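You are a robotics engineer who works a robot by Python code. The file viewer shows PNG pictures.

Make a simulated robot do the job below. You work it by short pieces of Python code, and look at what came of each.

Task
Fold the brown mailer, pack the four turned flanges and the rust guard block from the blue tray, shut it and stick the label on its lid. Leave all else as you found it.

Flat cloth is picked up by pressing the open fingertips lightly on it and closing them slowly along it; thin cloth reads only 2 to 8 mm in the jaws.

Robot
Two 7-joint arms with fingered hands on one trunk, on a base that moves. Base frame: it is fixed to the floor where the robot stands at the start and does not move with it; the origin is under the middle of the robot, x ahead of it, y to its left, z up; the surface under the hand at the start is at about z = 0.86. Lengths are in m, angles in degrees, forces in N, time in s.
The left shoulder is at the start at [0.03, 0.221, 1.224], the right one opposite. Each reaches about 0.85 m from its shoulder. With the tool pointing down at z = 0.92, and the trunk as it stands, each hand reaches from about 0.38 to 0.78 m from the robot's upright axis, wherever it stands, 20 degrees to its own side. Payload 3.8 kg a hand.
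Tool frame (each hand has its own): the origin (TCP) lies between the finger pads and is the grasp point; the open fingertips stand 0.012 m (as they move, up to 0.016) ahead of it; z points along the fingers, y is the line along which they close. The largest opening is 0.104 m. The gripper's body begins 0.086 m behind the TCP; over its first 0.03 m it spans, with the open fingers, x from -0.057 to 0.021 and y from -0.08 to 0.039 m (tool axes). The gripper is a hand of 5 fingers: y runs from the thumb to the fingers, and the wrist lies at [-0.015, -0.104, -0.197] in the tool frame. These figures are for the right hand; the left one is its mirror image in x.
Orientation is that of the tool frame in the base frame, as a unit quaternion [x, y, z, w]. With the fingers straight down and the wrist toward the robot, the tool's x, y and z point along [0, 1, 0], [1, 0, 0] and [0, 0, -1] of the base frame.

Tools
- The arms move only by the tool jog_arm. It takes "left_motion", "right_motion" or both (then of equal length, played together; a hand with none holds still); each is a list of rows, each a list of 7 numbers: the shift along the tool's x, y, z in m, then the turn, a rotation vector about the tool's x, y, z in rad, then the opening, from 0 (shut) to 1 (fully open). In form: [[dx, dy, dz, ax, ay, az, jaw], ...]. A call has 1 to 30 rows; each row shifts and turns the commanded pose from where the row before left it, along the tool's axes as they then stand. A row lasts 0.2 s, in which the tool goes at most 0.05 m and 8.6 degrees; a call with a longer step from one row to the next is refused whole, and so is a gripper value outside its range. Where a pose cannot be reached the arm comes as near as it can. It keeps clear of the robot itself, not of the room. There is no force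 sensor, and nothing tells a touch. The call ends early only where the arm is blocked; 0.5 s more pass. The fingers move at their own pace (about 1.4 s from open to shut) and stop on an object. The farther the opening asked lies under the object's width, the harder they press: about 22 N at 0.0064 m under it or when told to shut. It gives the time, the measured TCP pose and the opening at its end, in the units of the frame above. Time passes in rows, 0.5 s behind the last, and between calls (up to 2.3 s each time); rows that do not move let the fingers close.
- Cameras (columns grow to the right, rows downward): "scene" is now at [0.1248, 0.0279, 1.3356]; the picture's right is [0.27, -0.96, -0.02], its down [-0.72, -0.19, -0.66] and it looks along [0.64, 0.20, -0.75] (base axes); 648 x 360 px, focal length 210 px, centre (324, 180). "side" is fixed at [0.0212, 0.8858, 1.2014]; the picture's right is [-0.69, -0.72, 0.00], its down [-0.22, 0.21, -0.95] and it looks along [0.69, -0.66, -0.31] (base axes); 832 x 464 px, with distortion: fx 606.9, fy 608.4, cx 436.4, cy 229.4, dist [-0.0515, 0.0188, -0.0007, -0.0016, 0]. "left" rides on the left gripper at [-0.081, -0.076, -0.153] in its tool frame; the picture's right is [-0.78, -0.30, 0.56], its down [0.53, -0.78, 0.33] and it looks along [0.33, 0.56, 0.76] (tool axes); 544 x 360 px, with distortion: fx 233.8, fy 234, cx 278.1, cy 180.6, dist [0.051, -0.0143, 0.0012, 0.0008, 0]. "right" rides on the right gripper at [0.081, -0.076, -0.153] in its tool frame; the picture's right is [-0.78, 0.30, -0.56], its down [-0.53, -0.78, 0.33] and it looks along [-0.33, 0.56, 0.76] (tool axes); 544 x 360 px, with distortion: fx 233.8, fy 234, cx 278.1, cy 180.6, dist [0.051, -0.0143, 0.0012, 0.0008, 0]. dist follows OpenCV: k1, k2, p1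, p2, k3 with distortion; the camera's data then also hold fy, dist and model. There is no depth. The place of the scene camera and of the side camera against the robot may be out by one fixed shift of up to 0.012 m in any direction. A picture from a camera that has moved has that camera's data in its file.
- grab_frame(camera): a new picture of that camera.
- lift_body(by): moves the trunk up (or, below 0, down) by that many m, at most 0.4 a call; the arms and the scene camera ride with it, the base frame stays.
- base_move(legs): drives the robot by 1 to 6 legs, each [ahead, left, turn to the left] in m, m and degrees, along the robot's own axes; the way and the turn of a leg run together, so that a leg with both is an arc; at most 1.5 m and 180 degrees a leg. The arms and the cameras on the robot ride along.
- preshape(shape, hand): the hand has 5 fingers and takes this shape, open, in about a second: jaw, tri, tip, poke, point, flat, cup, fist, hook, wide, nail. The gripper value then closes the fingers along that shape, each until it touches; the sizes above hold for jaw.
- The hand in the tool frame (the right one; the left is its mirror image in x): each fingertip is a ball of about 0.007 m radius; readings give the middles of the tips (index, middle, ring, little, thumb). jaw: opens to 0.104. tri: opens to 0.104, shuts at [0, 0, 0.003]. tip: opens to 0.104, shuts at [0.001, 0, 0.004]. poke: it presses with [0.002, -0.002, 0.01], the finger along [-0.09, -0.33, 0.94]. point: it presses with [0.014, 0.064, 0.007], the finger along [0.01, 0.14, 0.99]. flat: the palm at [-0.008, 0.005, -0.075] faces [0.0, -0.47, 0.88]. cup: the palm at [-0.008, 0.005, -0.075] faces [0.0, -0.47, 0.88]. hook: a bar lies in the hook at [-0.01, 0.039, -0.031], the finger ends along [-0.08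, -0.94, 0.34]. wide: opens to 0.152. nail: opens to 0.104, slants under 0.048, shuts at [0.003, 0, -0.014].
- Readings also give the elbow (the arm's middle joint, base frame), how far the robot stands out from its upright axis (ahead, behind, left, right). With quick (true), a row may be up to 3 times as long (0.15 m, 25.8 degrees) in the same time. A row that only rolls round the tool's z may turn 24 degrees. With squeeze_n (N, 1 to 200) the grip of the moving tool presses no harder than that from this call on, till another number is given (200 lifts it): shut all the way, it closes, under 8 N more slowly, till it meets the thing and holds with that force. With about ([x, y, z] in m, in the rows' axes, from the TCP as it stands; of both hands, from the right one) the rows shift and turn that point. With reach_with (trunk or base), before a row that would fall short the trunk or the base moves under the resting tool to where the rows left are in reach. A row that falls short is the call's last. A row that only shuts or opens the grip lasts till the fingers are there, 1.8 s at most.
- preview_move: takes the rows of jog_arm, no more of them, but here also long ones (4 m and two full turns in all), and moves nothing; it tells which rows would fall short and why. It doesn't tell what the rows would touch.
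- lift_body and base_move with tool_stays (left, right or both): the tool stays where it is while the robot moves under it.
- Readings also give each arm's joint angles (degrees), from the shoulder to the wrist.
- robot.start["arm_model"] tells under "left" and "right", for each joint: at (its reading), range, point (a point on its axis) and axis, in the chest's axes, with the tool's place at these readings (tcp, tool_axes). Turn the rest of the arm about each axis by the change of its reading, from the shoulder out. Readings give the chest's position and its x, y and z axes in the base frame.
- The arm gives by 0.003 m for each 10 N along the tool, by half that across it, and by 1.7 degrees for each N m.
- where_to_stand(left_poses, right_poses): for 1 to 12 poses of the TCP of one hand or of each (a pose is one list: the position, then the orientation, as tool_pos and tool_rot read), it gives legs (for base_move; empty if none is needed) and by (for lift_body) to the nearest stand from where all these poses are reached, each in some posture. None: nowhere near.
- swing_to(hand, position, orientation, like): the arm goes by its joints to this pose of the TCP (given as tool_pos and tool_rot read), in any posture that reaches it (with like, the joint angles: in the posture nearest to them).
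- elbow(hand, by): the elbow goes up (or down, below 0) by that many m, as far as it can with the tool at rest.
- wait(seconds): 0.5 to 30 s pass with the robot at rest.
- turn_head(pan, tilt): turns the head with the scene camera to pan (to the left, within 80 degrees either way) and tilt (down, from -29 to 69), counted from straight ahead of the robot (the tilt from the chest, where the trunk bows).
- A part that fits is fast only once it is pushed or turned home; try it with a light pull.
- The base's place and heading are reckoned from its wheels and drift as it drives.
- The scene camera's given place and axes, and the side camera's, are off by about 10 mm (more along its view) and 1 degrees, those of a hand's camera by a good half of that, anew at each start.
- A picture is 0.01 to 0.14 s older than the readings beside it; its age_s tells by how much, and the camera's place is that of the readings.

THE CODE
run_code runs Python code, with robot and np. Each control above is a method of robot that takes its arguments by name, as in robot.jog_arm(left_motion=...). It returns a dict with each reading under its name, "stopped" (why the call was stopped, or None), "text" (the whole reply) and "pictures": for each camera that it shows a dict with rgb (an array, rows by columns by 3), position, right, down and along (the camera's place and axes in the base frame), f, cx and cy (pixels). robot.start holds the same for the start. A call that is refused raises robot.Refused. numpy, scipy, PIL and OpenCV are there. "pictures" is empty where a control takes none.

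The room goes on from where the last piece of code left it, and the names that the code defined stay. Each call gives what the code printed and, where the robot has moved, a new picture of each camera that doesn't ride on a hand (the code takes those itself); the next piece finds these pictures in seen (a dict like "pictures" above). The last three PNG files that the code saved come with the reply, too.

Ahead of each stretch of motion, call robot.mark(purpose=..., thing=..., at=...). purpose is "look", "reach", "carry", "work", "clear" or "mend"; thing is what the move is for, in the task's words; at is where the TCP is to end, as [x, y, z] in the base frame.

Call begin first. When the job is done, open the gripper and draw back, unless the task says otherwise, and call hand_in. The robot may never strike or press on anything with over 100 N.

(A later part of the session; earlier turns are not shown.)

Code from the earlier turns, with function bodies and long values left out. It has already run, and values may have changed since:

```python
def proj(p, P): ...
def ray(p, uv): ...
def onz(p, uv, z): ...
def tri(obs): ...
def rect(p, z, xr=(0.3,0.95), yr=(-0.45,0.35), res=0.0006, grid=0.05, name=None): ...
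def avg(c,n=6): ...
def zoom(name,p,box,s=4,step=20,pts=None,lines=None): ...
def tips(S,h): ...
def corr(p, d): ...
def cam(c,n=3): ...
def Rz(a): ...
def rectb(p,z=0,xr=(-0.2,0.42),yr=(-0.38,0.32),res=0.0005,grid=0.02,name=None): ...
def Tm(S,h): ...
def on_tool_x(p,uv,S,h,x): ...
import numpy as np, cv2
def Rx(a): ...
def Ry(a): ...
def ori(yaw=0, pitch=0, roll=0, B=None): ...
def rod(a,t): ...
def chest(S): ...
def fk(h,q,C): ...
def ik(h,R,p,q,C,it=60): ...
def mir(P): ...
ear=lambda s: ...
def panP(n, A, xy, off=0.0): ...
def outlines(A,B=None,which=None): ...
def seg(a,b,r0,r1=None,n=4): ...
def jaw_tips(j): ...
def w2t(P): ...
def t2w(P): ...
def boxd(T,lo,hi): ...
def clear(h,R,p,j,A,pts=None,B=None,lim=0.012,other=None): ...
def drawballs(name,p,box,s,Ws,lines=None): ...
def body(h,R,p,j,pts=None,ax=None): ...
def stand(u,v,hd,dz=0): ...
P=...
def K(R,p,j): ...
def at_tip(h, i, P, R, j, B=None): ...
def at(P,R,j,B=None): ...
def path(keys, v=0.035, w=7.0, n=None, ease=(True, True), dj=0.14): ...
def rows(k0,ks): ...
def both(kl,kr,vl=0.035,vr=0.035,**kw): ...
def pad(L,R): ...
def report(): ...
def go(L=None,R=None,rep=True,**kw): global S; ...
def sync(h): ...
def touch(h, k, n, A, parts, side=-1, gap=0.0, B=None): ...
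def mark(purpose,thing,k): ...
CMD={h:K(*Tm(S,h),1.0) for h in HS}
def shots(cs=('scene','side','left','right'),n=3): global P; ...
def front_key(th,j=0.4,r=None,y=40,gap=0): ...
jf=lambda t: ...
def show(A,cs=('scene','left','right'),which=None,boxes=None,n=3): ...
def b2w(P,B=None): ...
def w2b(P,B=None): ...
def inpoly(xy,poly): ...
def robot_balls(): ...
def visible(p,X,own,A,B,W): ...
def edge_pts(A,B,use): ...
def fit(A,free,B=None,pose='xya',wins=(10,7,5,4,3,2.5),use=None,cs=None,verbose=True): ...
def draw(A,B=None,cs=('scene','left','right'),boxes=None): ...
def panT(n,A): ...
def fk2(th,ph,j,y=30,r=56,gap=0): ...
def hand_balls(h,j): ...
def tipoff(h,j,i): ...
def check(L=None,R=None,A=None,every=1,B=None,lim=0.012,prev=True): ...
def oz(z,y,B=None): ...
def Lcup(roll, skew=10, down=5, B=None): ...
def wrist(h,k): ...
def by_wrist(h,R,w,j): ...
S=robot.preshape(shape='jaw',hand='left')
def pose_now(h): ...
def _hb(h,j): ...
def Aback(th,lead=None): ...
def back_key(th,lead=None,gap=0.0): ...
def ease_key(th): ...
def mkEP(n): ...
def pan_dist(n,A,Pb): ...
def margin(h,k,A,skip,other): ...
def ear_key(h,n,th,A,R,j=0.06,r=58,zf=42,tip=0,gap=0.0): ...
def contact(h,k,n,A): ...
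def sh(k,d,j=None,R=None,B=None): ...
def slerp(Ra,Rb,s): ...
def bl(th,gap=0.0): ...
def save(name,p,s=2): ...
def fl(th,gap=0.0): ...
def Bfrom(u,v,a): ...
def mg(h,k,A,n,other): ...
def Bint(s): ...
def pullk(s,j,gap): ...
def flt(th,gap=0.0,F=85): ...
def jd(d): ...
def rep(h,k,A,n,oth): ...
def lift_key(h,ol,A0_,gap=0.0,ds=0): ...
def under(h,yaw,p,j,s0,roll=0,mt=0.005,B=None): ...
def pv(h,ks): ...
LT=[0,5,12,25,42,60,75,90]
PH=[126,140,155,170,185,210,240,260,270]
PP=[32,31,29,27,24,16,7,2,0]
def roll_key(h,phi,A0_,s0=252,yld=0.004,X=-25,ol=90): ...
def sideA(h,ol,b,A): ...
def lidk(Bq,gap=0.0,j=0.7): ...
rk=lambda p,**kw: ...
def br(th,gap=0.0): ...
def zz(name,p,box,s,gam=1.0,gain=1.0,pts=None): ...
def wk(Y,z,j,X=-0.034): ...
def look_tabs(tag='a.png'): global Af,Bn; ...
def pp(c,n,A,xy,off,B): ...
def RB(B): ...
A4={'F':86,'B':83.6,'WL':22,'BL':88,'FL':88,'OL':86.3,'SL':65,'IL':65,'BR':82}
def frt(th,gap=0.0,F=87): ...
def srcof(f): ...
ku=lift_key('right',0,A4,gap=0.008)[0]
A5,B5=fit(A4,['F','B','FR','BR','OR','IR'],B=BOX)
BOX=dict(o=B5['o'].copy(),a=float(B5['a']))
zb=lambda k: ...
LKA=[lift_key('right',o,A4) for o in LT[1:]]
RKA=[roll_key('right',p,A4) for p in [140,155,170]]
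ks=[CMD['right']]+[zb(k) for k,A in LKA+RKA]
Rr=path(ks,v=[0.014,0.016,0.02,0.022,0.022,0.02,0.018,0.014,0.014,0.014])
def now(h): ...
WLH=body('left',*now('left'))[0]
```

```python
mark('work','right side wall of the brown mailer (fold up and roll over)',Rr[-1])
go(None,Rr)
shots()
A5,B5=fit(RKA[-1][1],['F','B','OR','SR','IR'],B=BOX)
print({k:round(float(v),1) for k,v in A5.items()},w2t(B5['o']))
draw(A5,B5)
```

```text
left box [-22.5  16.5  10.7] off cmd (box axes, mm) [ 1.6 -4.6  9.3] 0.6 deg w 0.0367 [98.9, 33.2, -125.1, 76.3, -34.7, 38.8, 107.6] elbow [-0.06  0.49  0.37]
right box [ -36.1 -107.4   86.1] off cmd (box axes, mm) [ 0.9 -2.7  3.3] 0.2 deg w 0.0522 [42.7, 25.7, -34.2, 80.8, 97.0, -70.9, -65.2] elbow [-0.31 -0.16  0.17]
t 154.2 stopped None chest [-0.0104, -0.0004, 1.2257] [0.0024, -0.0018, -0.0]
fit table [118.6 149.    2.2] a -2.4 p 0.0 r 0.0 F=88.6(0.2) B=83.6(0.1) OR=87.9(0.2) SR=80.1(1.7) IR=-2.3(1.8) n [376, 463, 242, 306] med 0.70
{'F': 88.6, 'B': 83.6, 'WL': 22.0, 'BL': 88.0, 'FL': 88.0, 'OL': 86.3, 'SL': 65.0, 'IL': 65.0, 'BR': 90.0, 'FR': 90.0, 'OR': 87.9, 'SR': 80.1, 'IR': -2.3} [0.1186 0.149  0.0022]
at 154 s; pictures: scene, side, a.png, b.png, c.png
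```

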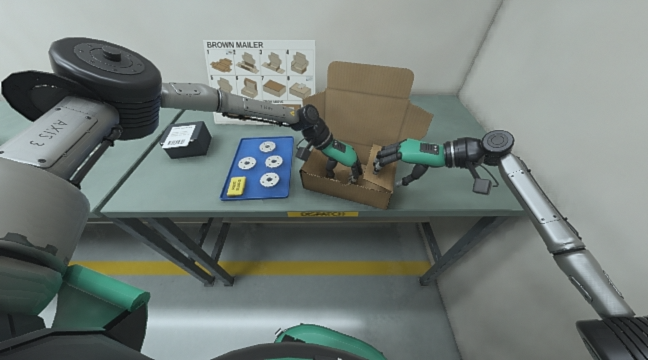

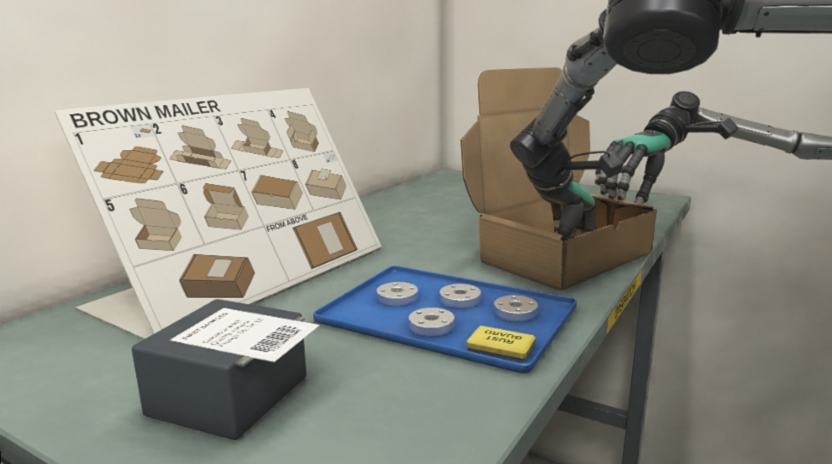

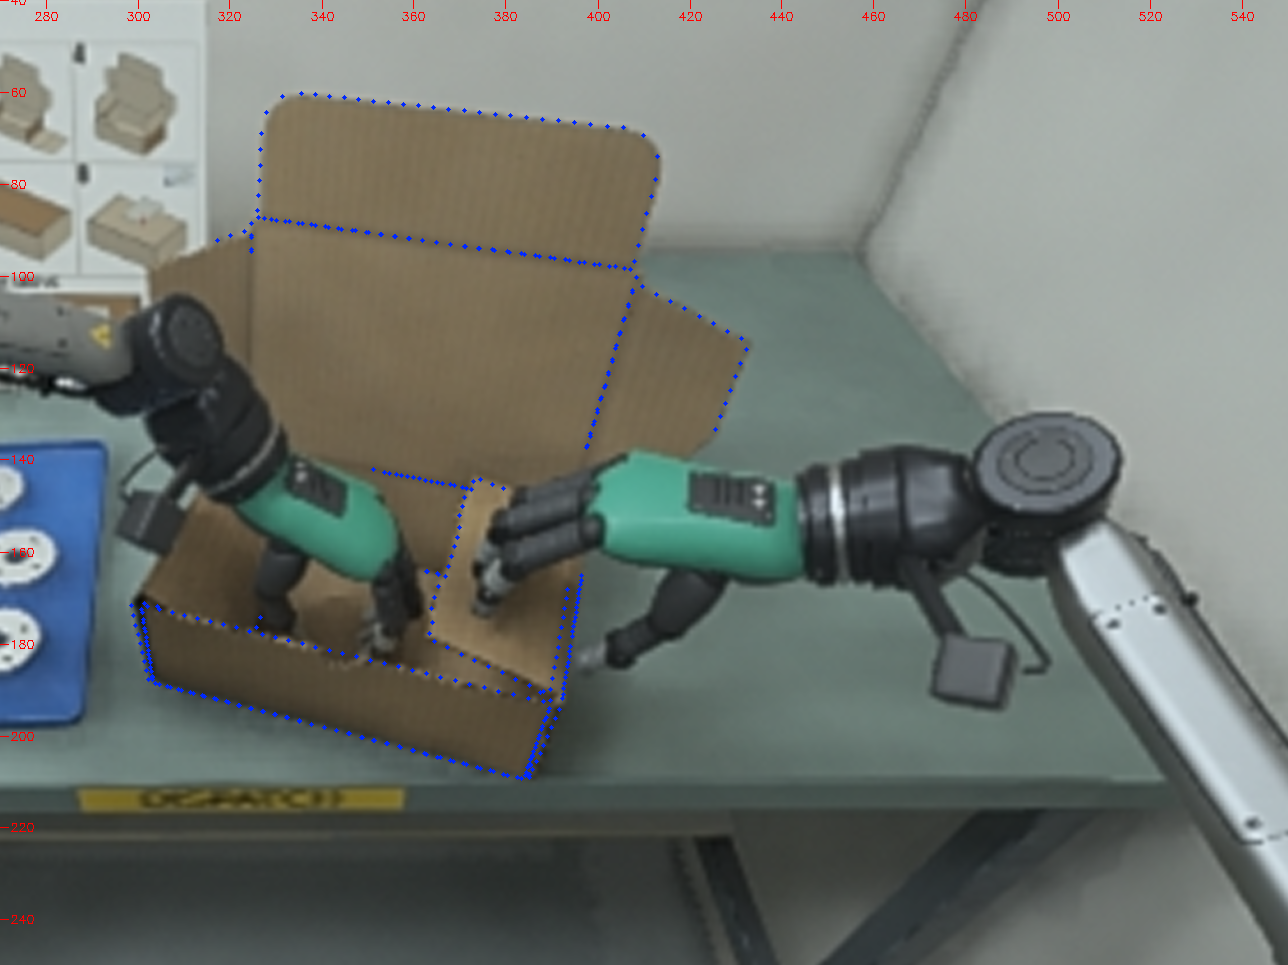

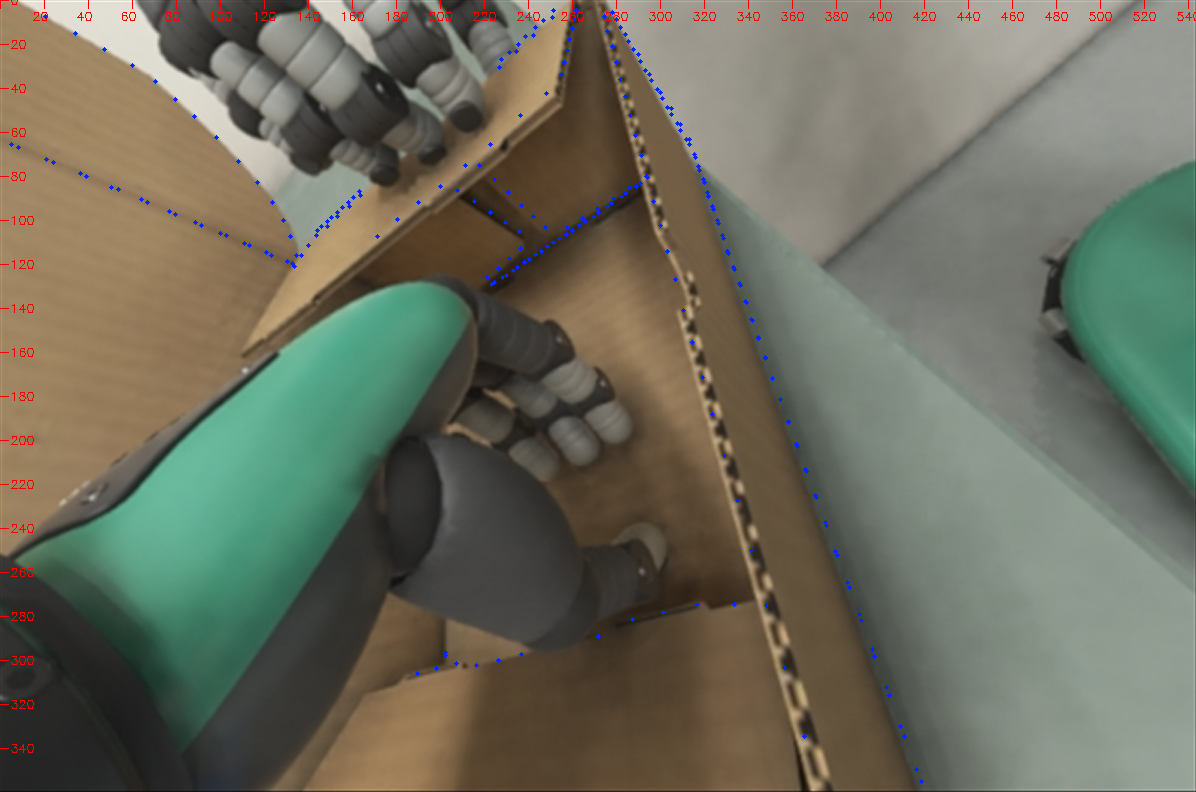

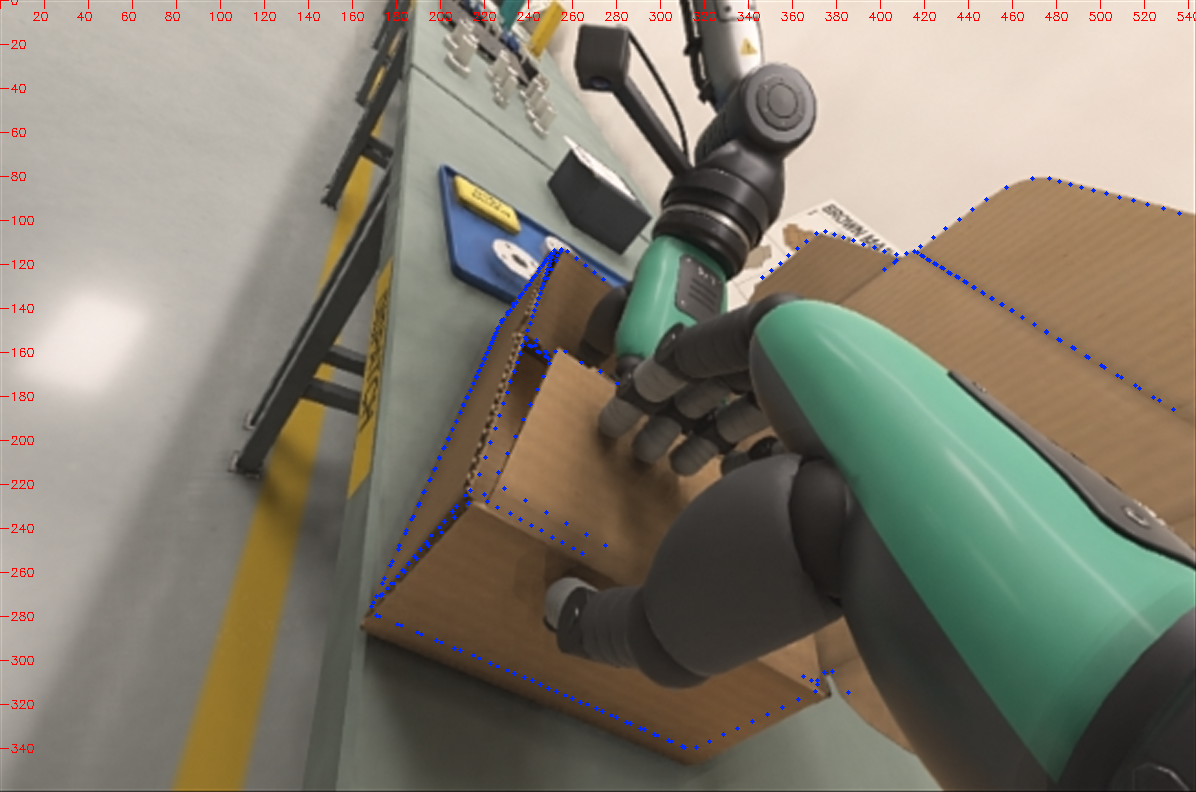

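```python
zz('a.png',P['right'],(190,190,310,290),9,gam=0.8,gain=1.3)
zz('b.png',P['left'],(90,0,310,180),6,gam=0.8,gain=1.3)
zz('c.png',P['scene'],(350,135,410,215),14,gam=0.8,gain=1.3)
```

```text
at 154 s; pictures: a.png, b.png, c.png
```

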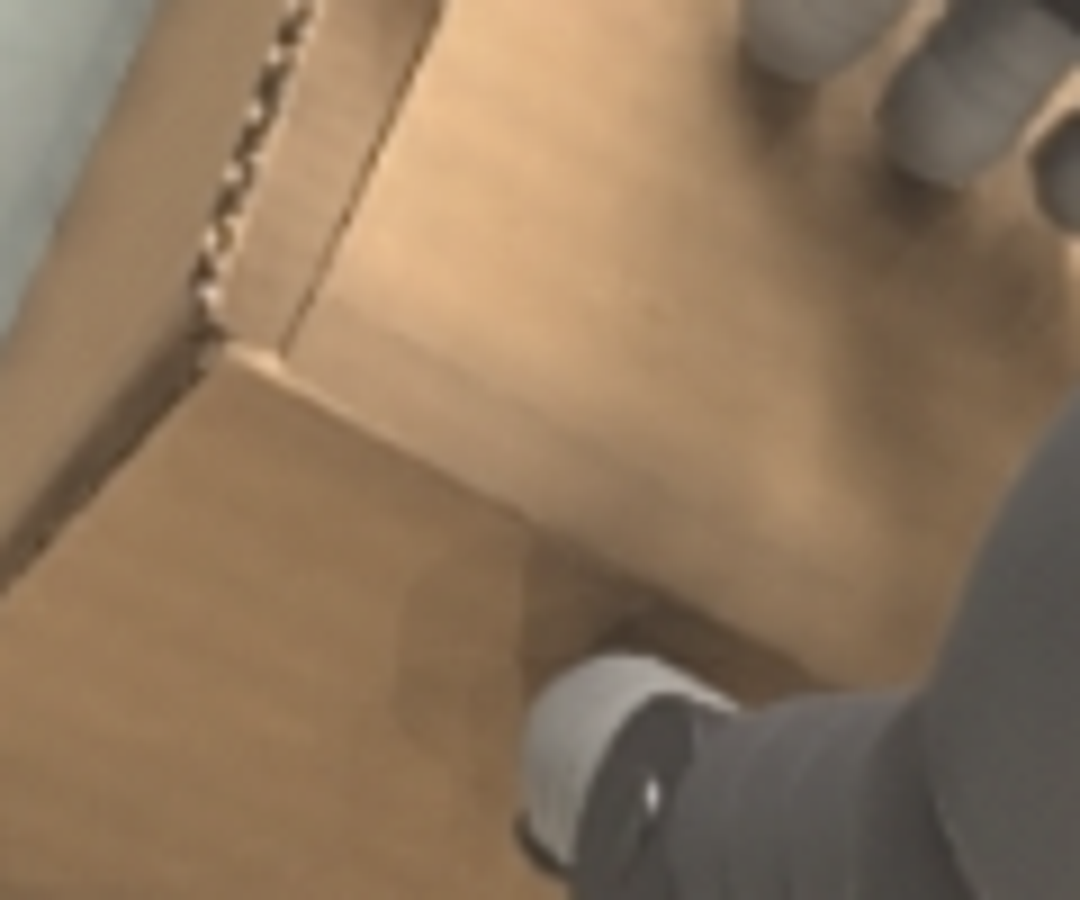

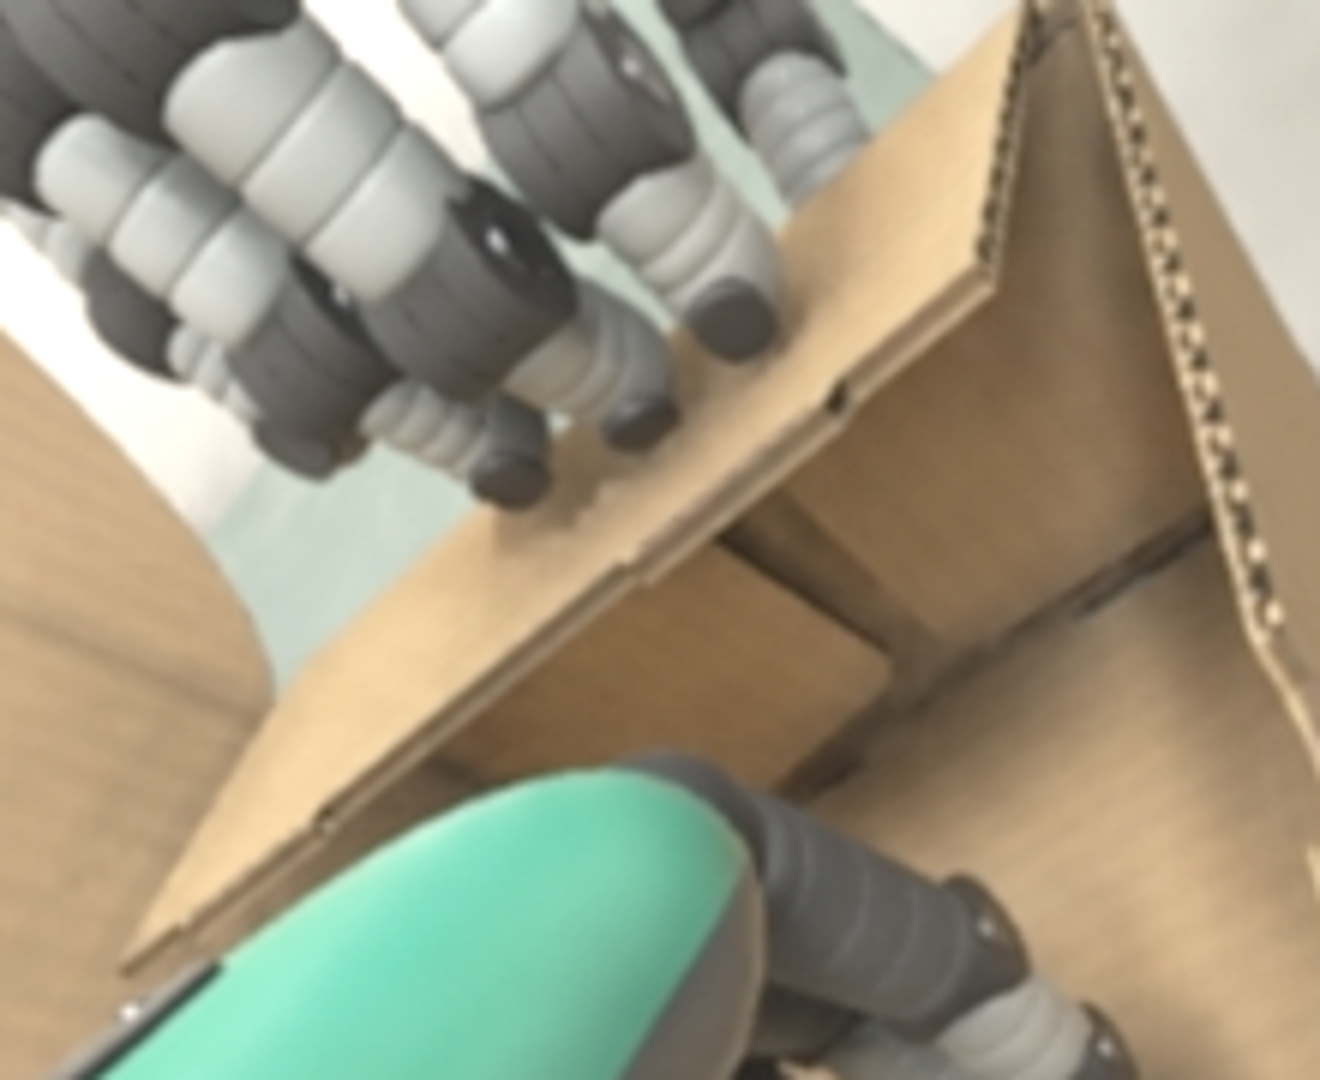

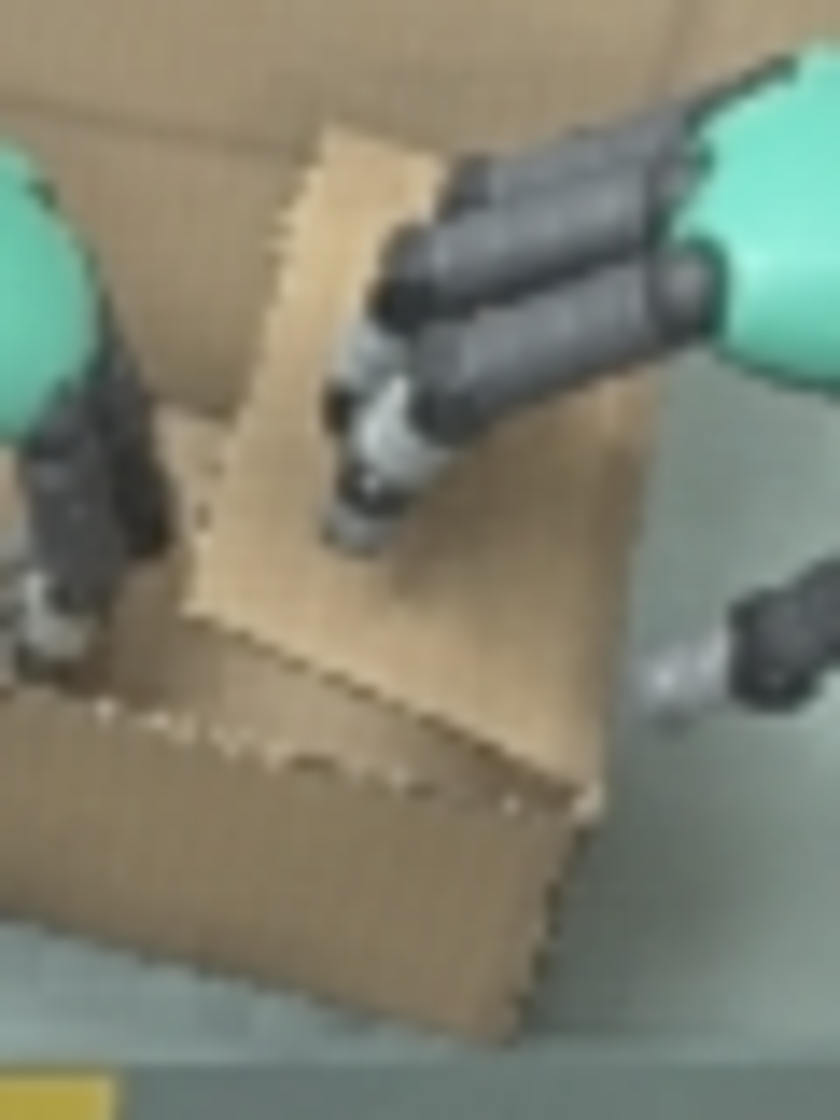

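```python
def rollR(phi,s0=252,yld=0.004,X=-25,ol=90):
    h='right'; sg=-1; n='IR'
    A=sideA(h,ol,phi-ol,A4); A['SR']=min(90,phi-ol); A['IR']=phi-ol-A['SR']; p=np.interp(phi,PH,PP)
    Pf=panP(n,A,(X,sg*s0),-0.0082)
    d=(0.123+0.0022+0.006-yld-sg*Pf[1])/np.cos(np.radians(p))
    k=at_tip(h,1,Pf,ori(90,p),jd(d))
    return sh(k,(-0.001,0.0015,-0.003)),A
for phi in [170,185,200,215,230,245,255,264,270]:
    k,A=rollR(phi); rep('right',k,A,'IR',WLH)
print(tips(S,'right'), w2b(tips(S,'right'))*1000)
```

```text
[ -37. -100.   79.] j0.45 ('middle_tip', array([ -26., -253.])) FR/thumb_tip -4, OR/thumb_tip -6, SR/thumb 1, IR/middle_tip -3
[-37. -98.  67.] j0.46 ('middle_tip', array([ -26., -254.])) FR/thumb_tip -4, OR/thumb_tip -6, SR/thumb 5, IR/middle_tip -3, OTHER/ring_tip 37
[-37. -98.  58.] j0.44 ('middle_tip', array([ -26., -254.])) FR/thumb_tip -4, OR/thumb_tip -6, SR/thumb 5, IR/middle_tip -2, OTHER/ring_tip 33
[-37. -99.  49.] j0.39 ('middle_tip', array([ -26., -255.])) FR/thumb_tip -4, OR/thumb_tip -6, SR/thumb 6, IR/middle_tip -1, OTHER/ring_tip 33
[ -37. -102.   42.] j0.32 ('middle_tip', array([ -26., -255.])) FR/thumb_tip -4, OR/thumb_tip -6, SR/thumb 7, IR/middle_tip -1, OTHER/middle 34
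[ -37. -107.   36.] j0.22 ('index_tip', array([ -43., -255.])) FR/thumb_tip -4, OR/thumb_tip -6, SR/thumb 7, IR/index_tip 0, OTHER/ring 34
[ -37. -110.   33.] j0.15 ('index_tip', array([ -43., -255.])) FR/thumb_tip -4, OR/thumb_tip -6, SR/thumb 8, IR/index_tip 1, OTHER/ring 35
[ -37. -113.   31.] j0.09 ('index_tip', array([ -43., -255.])) FR/thumb_tip -4, OR/thumb_tip -6, SR/thumb 9, IR/index_tip 1, OTHER/ring 36
[ -37. -116.   30.] j0.04 ('thumb_tip', array([ -37., -254.])) FR/thumb_tip -4, BR/little_tip 9, OR/thumb_tip -6, SR/thumb 10, IR/thumb_tip 1, OTHER/ring 37
[[ 0.5062  0.0065  0.9609]
 [ 0.5231  0.0048  0.9615]
 [ 0.5384  0.0038  0.965 ]
 [ 0.5539 -0.001   0.9756]
 [ 0.51   -0.0537  0.9305]] [[ -42.121   -76.5418   97.9035]
 [ -25.1248  -77.5383   98.4551]
 [  -9.8308  -77.9301  102.0061]
 [   5.842   -82.0532  112.6355]
 [ -35.7653 -136.5783   67.4601]]
at 154 s; pictures: none, as the robot has not moved
```

```python
k185=sh(rollR(185)[0],(0,-0.002,0.001),j=0.48)
ks=[CMD['right'],k185]+[rollR(p)[0] for p in [200,215,230,245,254]]
Rr=path(ks,v=0.010,dj=0.07,w=5)
print(len(Rr))
mark('work','right side wall of the brown mailer (roll the inner wall down)',Rr[-1])
go(None,Rr)
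print((w2b(tips(S,'right'))*1000).round(1))
shots()
A5,B5=fit(rollR(250)[1],['F','B','OR','SR','IR'],B=BOX)
print({k:round(float(v),1) for k,v in A5.items()},w2t(B5['o']))
draw(A5,B5)
zz('a.png',P['left'],(130,0,330,170),6,gam=0.7,gain=1.3)
```

```text
9
left box [-22.4  16.4  10.7] off cmd (box axes, mm) [ 1.6 -4.7  9.3] 0.5 deg w 0.0365 [99.0, 33.2, -125.2, 76.4, -34.8, 38.7, 107.7] elbow [-0.06  0.49  0.37]
right box [ -36.1 -109.8   35.8] off cmd (box axes, mm) [ 0.9 -0.2  2.9] 0.2 deg w 0.0358 [51.7, 24.3, -48.2, 79.2, 80.0, -74.0, -52.7] elbow [-0.28 -0.15  0.19]
t 156.5 stopped None chest [-0.0105, -0.0003, 1.2253] [0.0024, -0.0018, -0.0]
[[ -42.2  -86.9   33.8]
 [ -25.2  -84.8   34. ]
 [  -9.5  -85.9   37.4]
 [   6.1  -86.7   49.3]
 [ -36.3 -133.3   32.3]]
fit table [118.9 149.    2.2] a -2.6 p 0.0 r 0.0 F=88.8(0.2) B=84.7(0.1) OR=87.7(0.2) SR=83.5(1.9) IR=74.0(2.3) n [349, 419, 193, 238] med 0.51
{'F': 88.8, 'B': 84.7, 'WL': 22.0, 'BL': 88.0, 'FL': 88.0, 'OL': 86.3, 'SL': 65.0, 'IL': 65.0, 'BR': 90.0, 'FR': 90.0, 'OR': 87.7, 'SR': 83.5, 'IR': 74.0} [0.1189 0.149  0.0022]
at 157 s; pictures: scene, side, b.png, c.png, a.png
```

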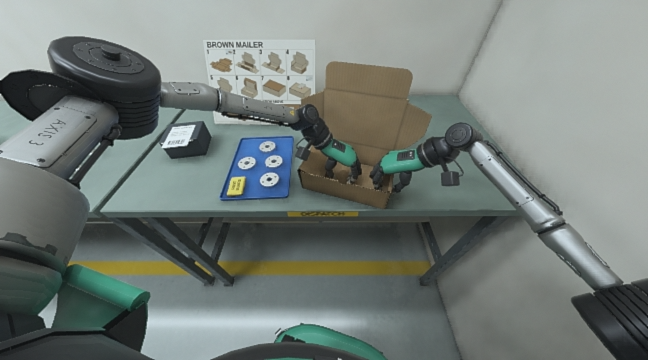

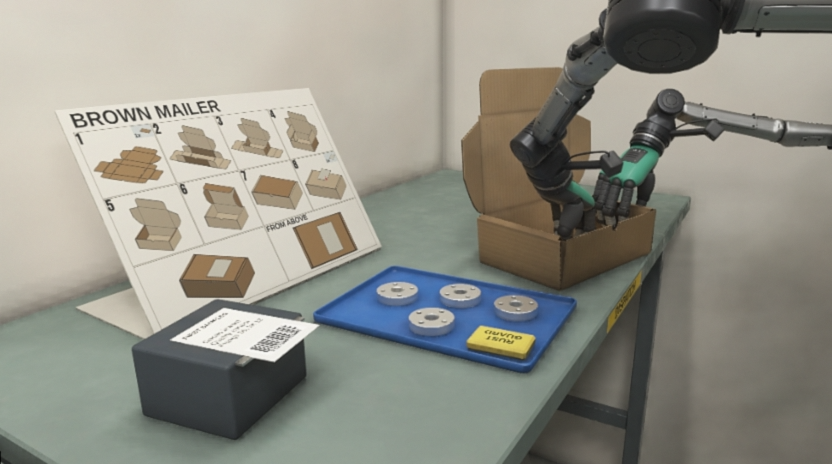

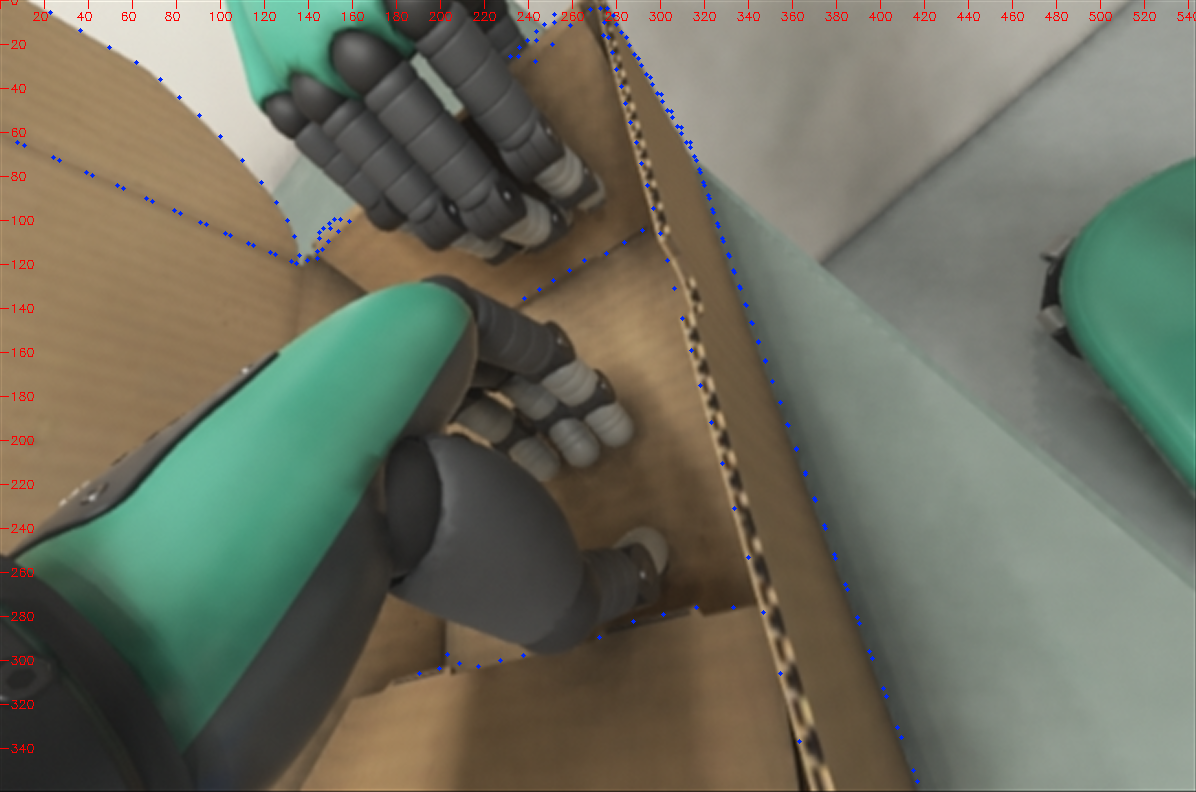

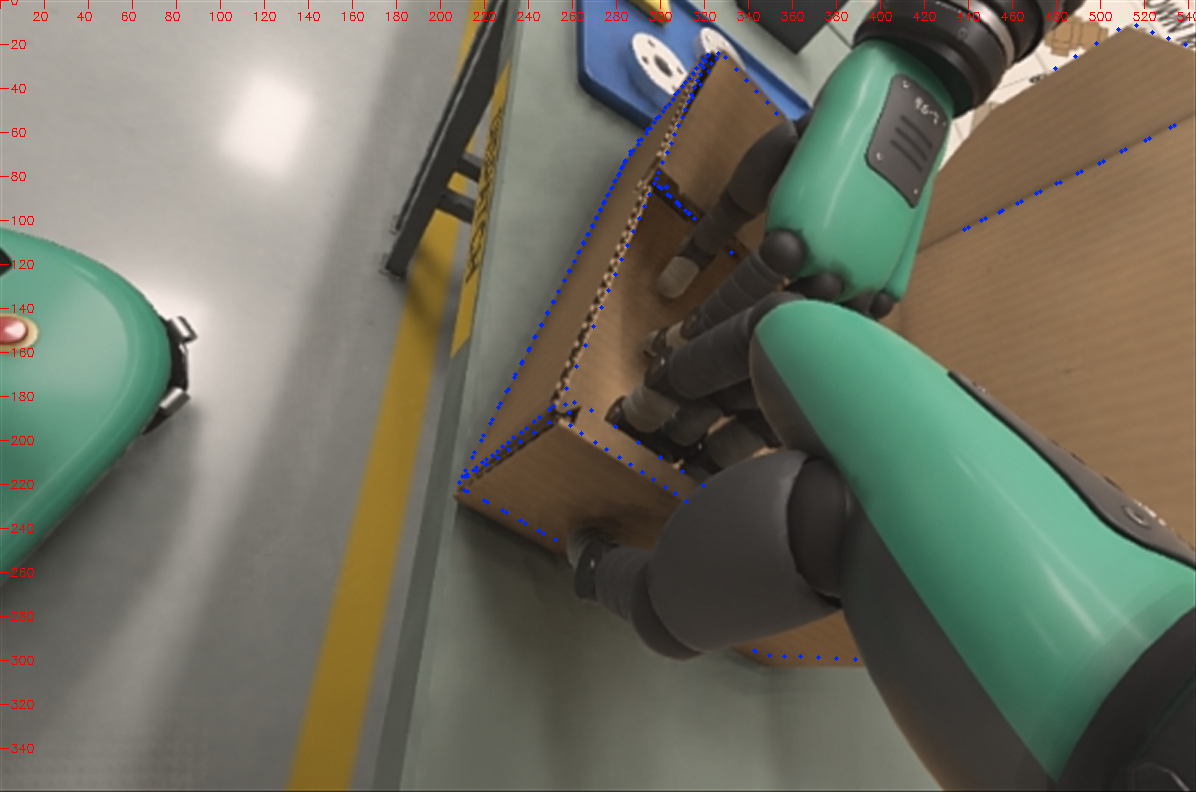

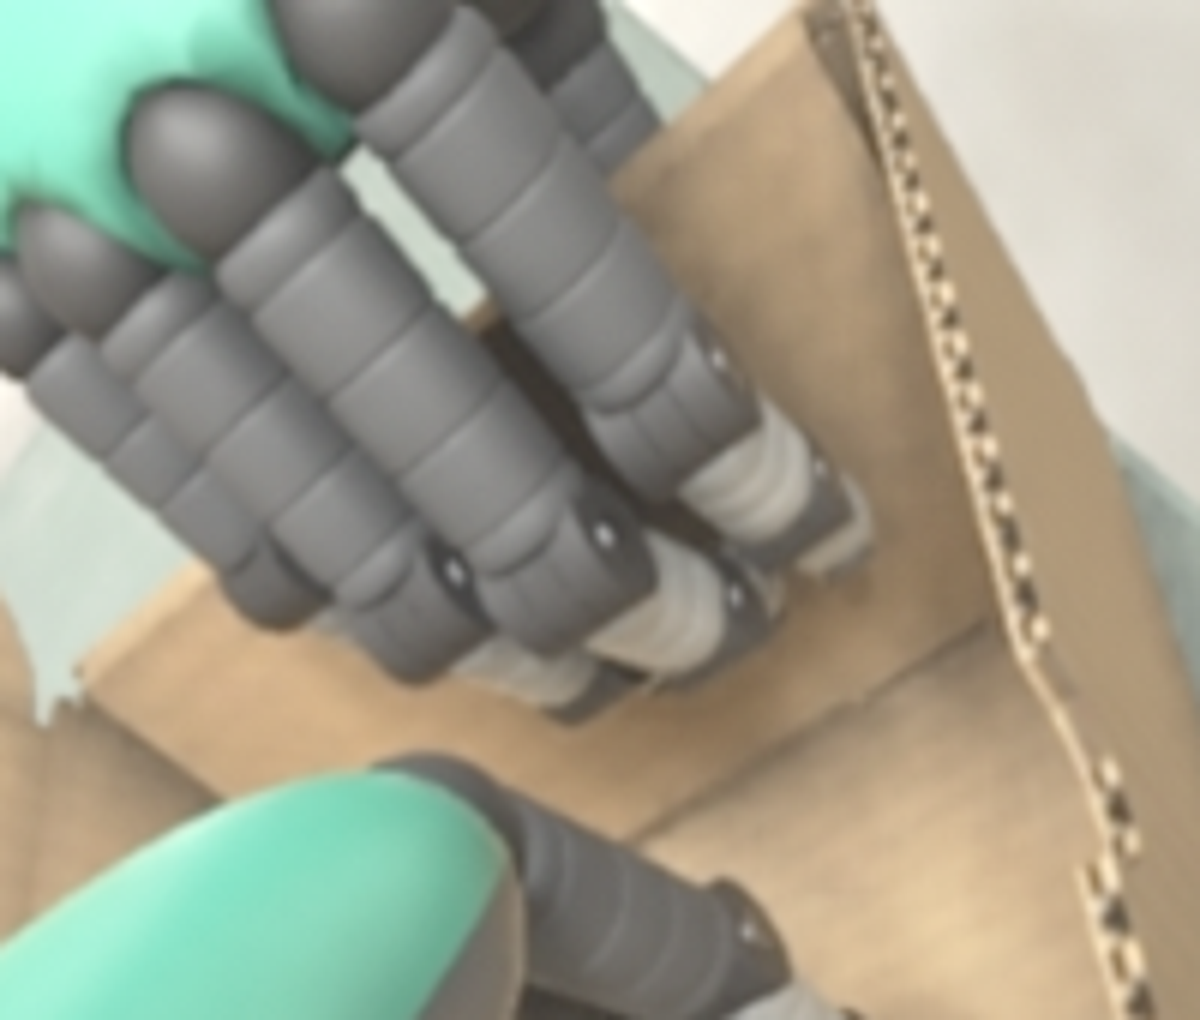

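```python
kp=at((-0.037,-0.1185,0.026),ori(90,0),0.05)
ks=[CMD['right'],sh(rollR(264)[0],(0,-0.001,-0.001),j=0.1),kp]
Rr=path(ks,v=0.003,dj=0.03,w=2)+[K(kp[0],kp[1],0.025),K(kp[0],kp[1],0.0),K(kp[0],kp[1],0.0)]
print(len(Rr))
mark('work','right side wall of the brown mailer (pinch the tabs into their slots)',kp)
go(None,Rr)
print((w2b(tips(S,'right'))*1000).round(1))
shots()
A5,B5=fit(rollR(268)[1],['F','B','OR','SR','IR'],B=BOX)
print({k:round(float(v),1) for k,v in A5.items()},w2t(B5['o']))
draw(A5,B5)
zz('a.png',P['left'],(200,40,320,150),10,gam=0.7,gain=1.5)
```

```text
9
left box [-19.6  17.9  12. ] off cmd (box axes, mm) [ 4.5 -3.3 10.6] 0.5 deg w 0.0363 [99.1, 33.2, -125.3, 76.3, -34.9, 38.7, 107.8] elbow [-0.06  0.49  0.37]
right box [ -37.2 -116.7   33.9] off cmd (box axes, mm) [-0.2  1.8  7.9] 0.8 deg w 0.0188 [52.6, 24.5, -49.3, 79.4, 78.4, -75.0, -51.5] elbow [-0.28 -0.16  0.2 ]
t 159.4 stopped None chest [-0.0139, 0.0006, 1.2251] [0.0024, -0.0018, -0.0]
[[ -43.1 -101.9   31.3]
 [ -26.3 -102.    30.8]
 [ -10.3 -101.4   34. ]
 [   4.9 -100.7   46.8]
 [ -36.5 -130.8   32.3]]
fit table [119.8 150.7   2.2] a -2.6 p 0.0 r 0.0 F=88.9(0.2) B=84.7(0.1) OR=87.9(0.2) SR=104.1(2.0) IR=84.1(2.2) n [384, 424, 204, 213] med 0.53
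{'F': 88.9, 'B': 84.7, 'WL': 22.0, 'BL': 88.0, 'FL': 88.0, 'OL': 86.3, 'SL': 65.0, 'IL': 65.0, 'BR': 90.0, 'FR': 90.0, 'OR': 87.9, 'SR': 104.1, 'IR': 84.1} [0.1198 0.1507 0.0022]
at 159 s; pictures: scene, side, b.png, c.png, a.png
```

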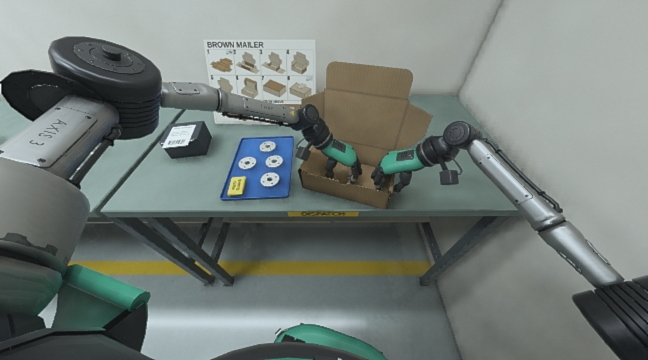

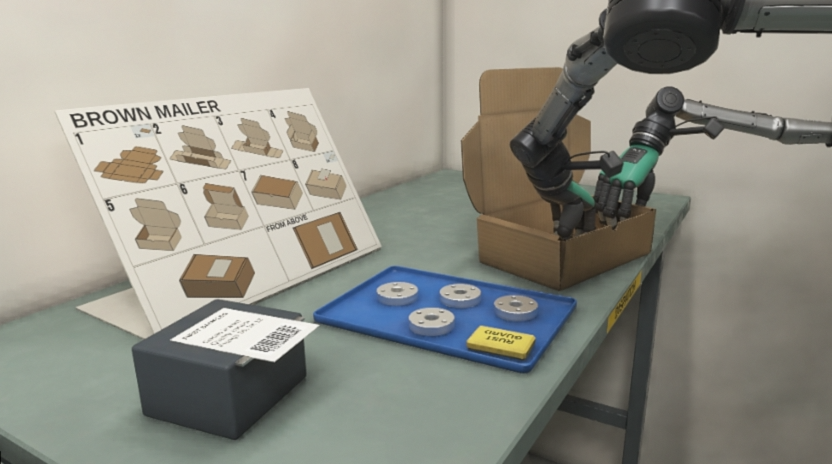

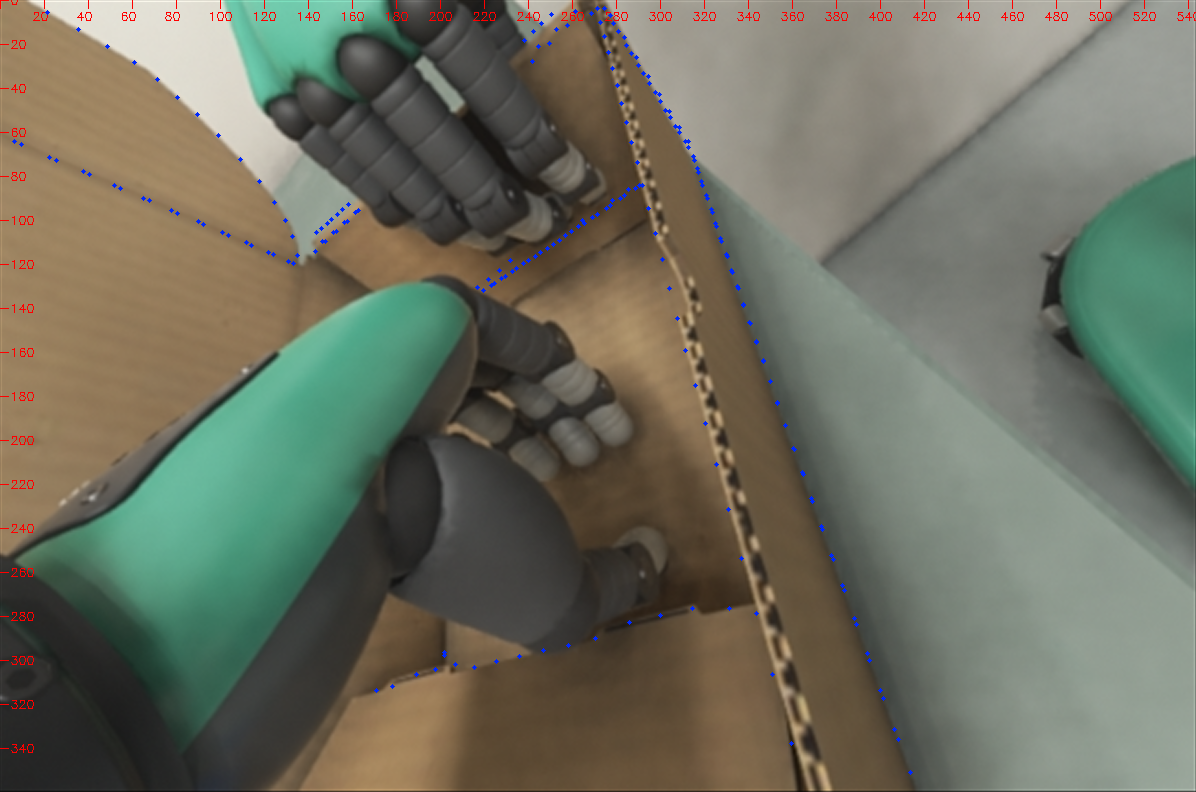

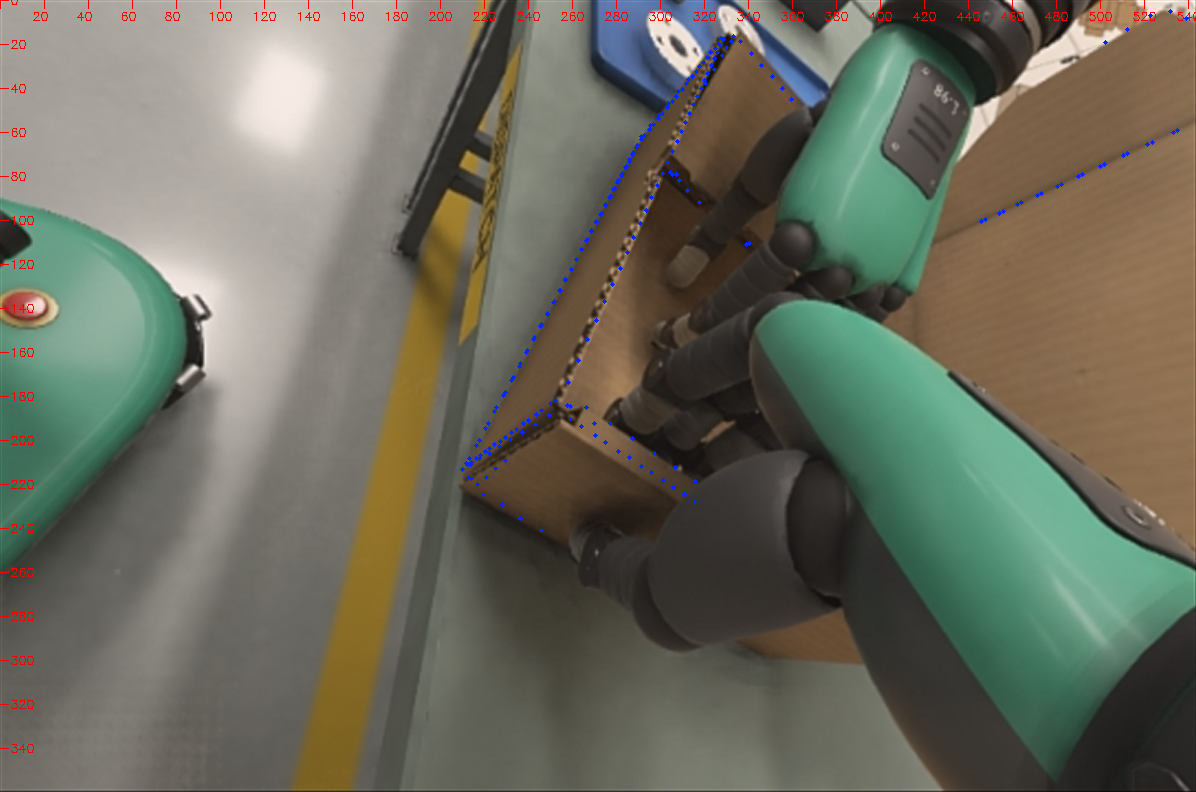

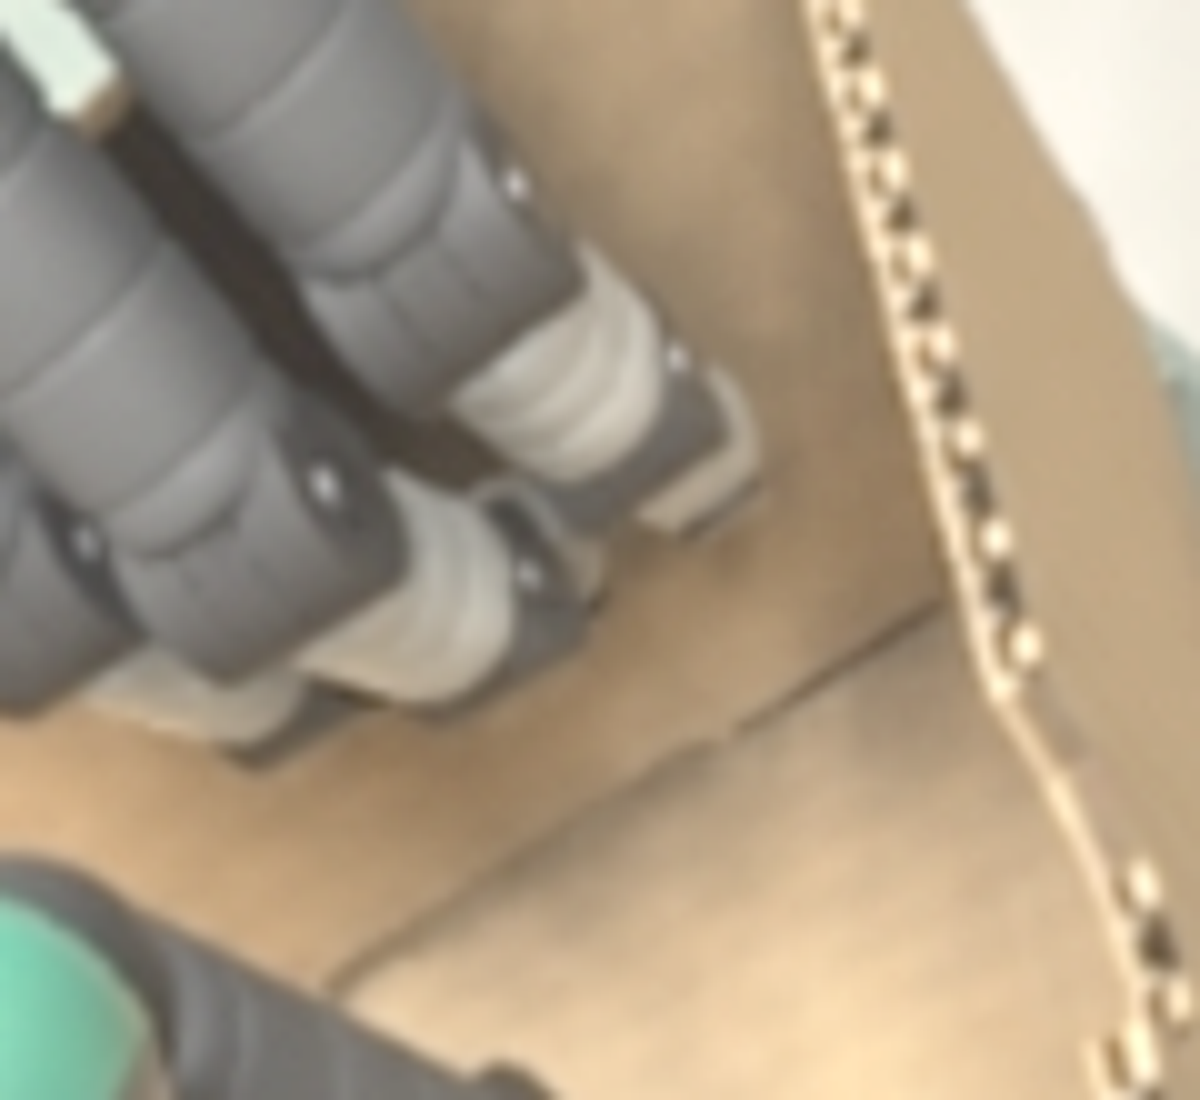

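```python
A_=rollR(253)[1]; A_.update(F=88.9,B=84.7,OR=88,SR=98,IR=67)
A5,B5=fit(A_,['F','B','OR','SR','IR'],B=B5,wins=(5,4,3,2.5,2))
print({k:round(float(v),1) for k,v in A5.items()},w2t(B5['o']))
print('tab',(panP('IR',A5,(-42,-281),0)*1000).round(1),'edge',(panP('IR',A5,(0,-278.5),0)*1000).round(1))
draw(A5,B5)
zz('a.png',P['right'],(235,165,315,235),14,gam=0.7,gain=1.5)
```

```text
fit table [119.8 150.7   2.2] a -2.6 p 0.0 r 0.0 F=88.9(0.2) B=84.7(0.1) OR=88.0(0.2) SR=103.1(2.0) IR=55.2(2.1) n [359, 420, 197, 206] med 0.49
{'F': 88.9, 'B': 84.7, 'WL': 22.0, 'BL': 88.0, 'FL': 88.0, 'OL': 86.3, 'SL': 65.0, 'IL': 65.0, 'BR': 90.0, 'FR': 90.0, 'OR': 88.0, 'SR': 103.1, 'IR': 55.2} [0.1198 0.1507 0.0022]
tab [-42.  -88.7   4.8] edge [  0.  -89.7   7.1]
at 159 s; pictures: b.png, c.png, a.png
```

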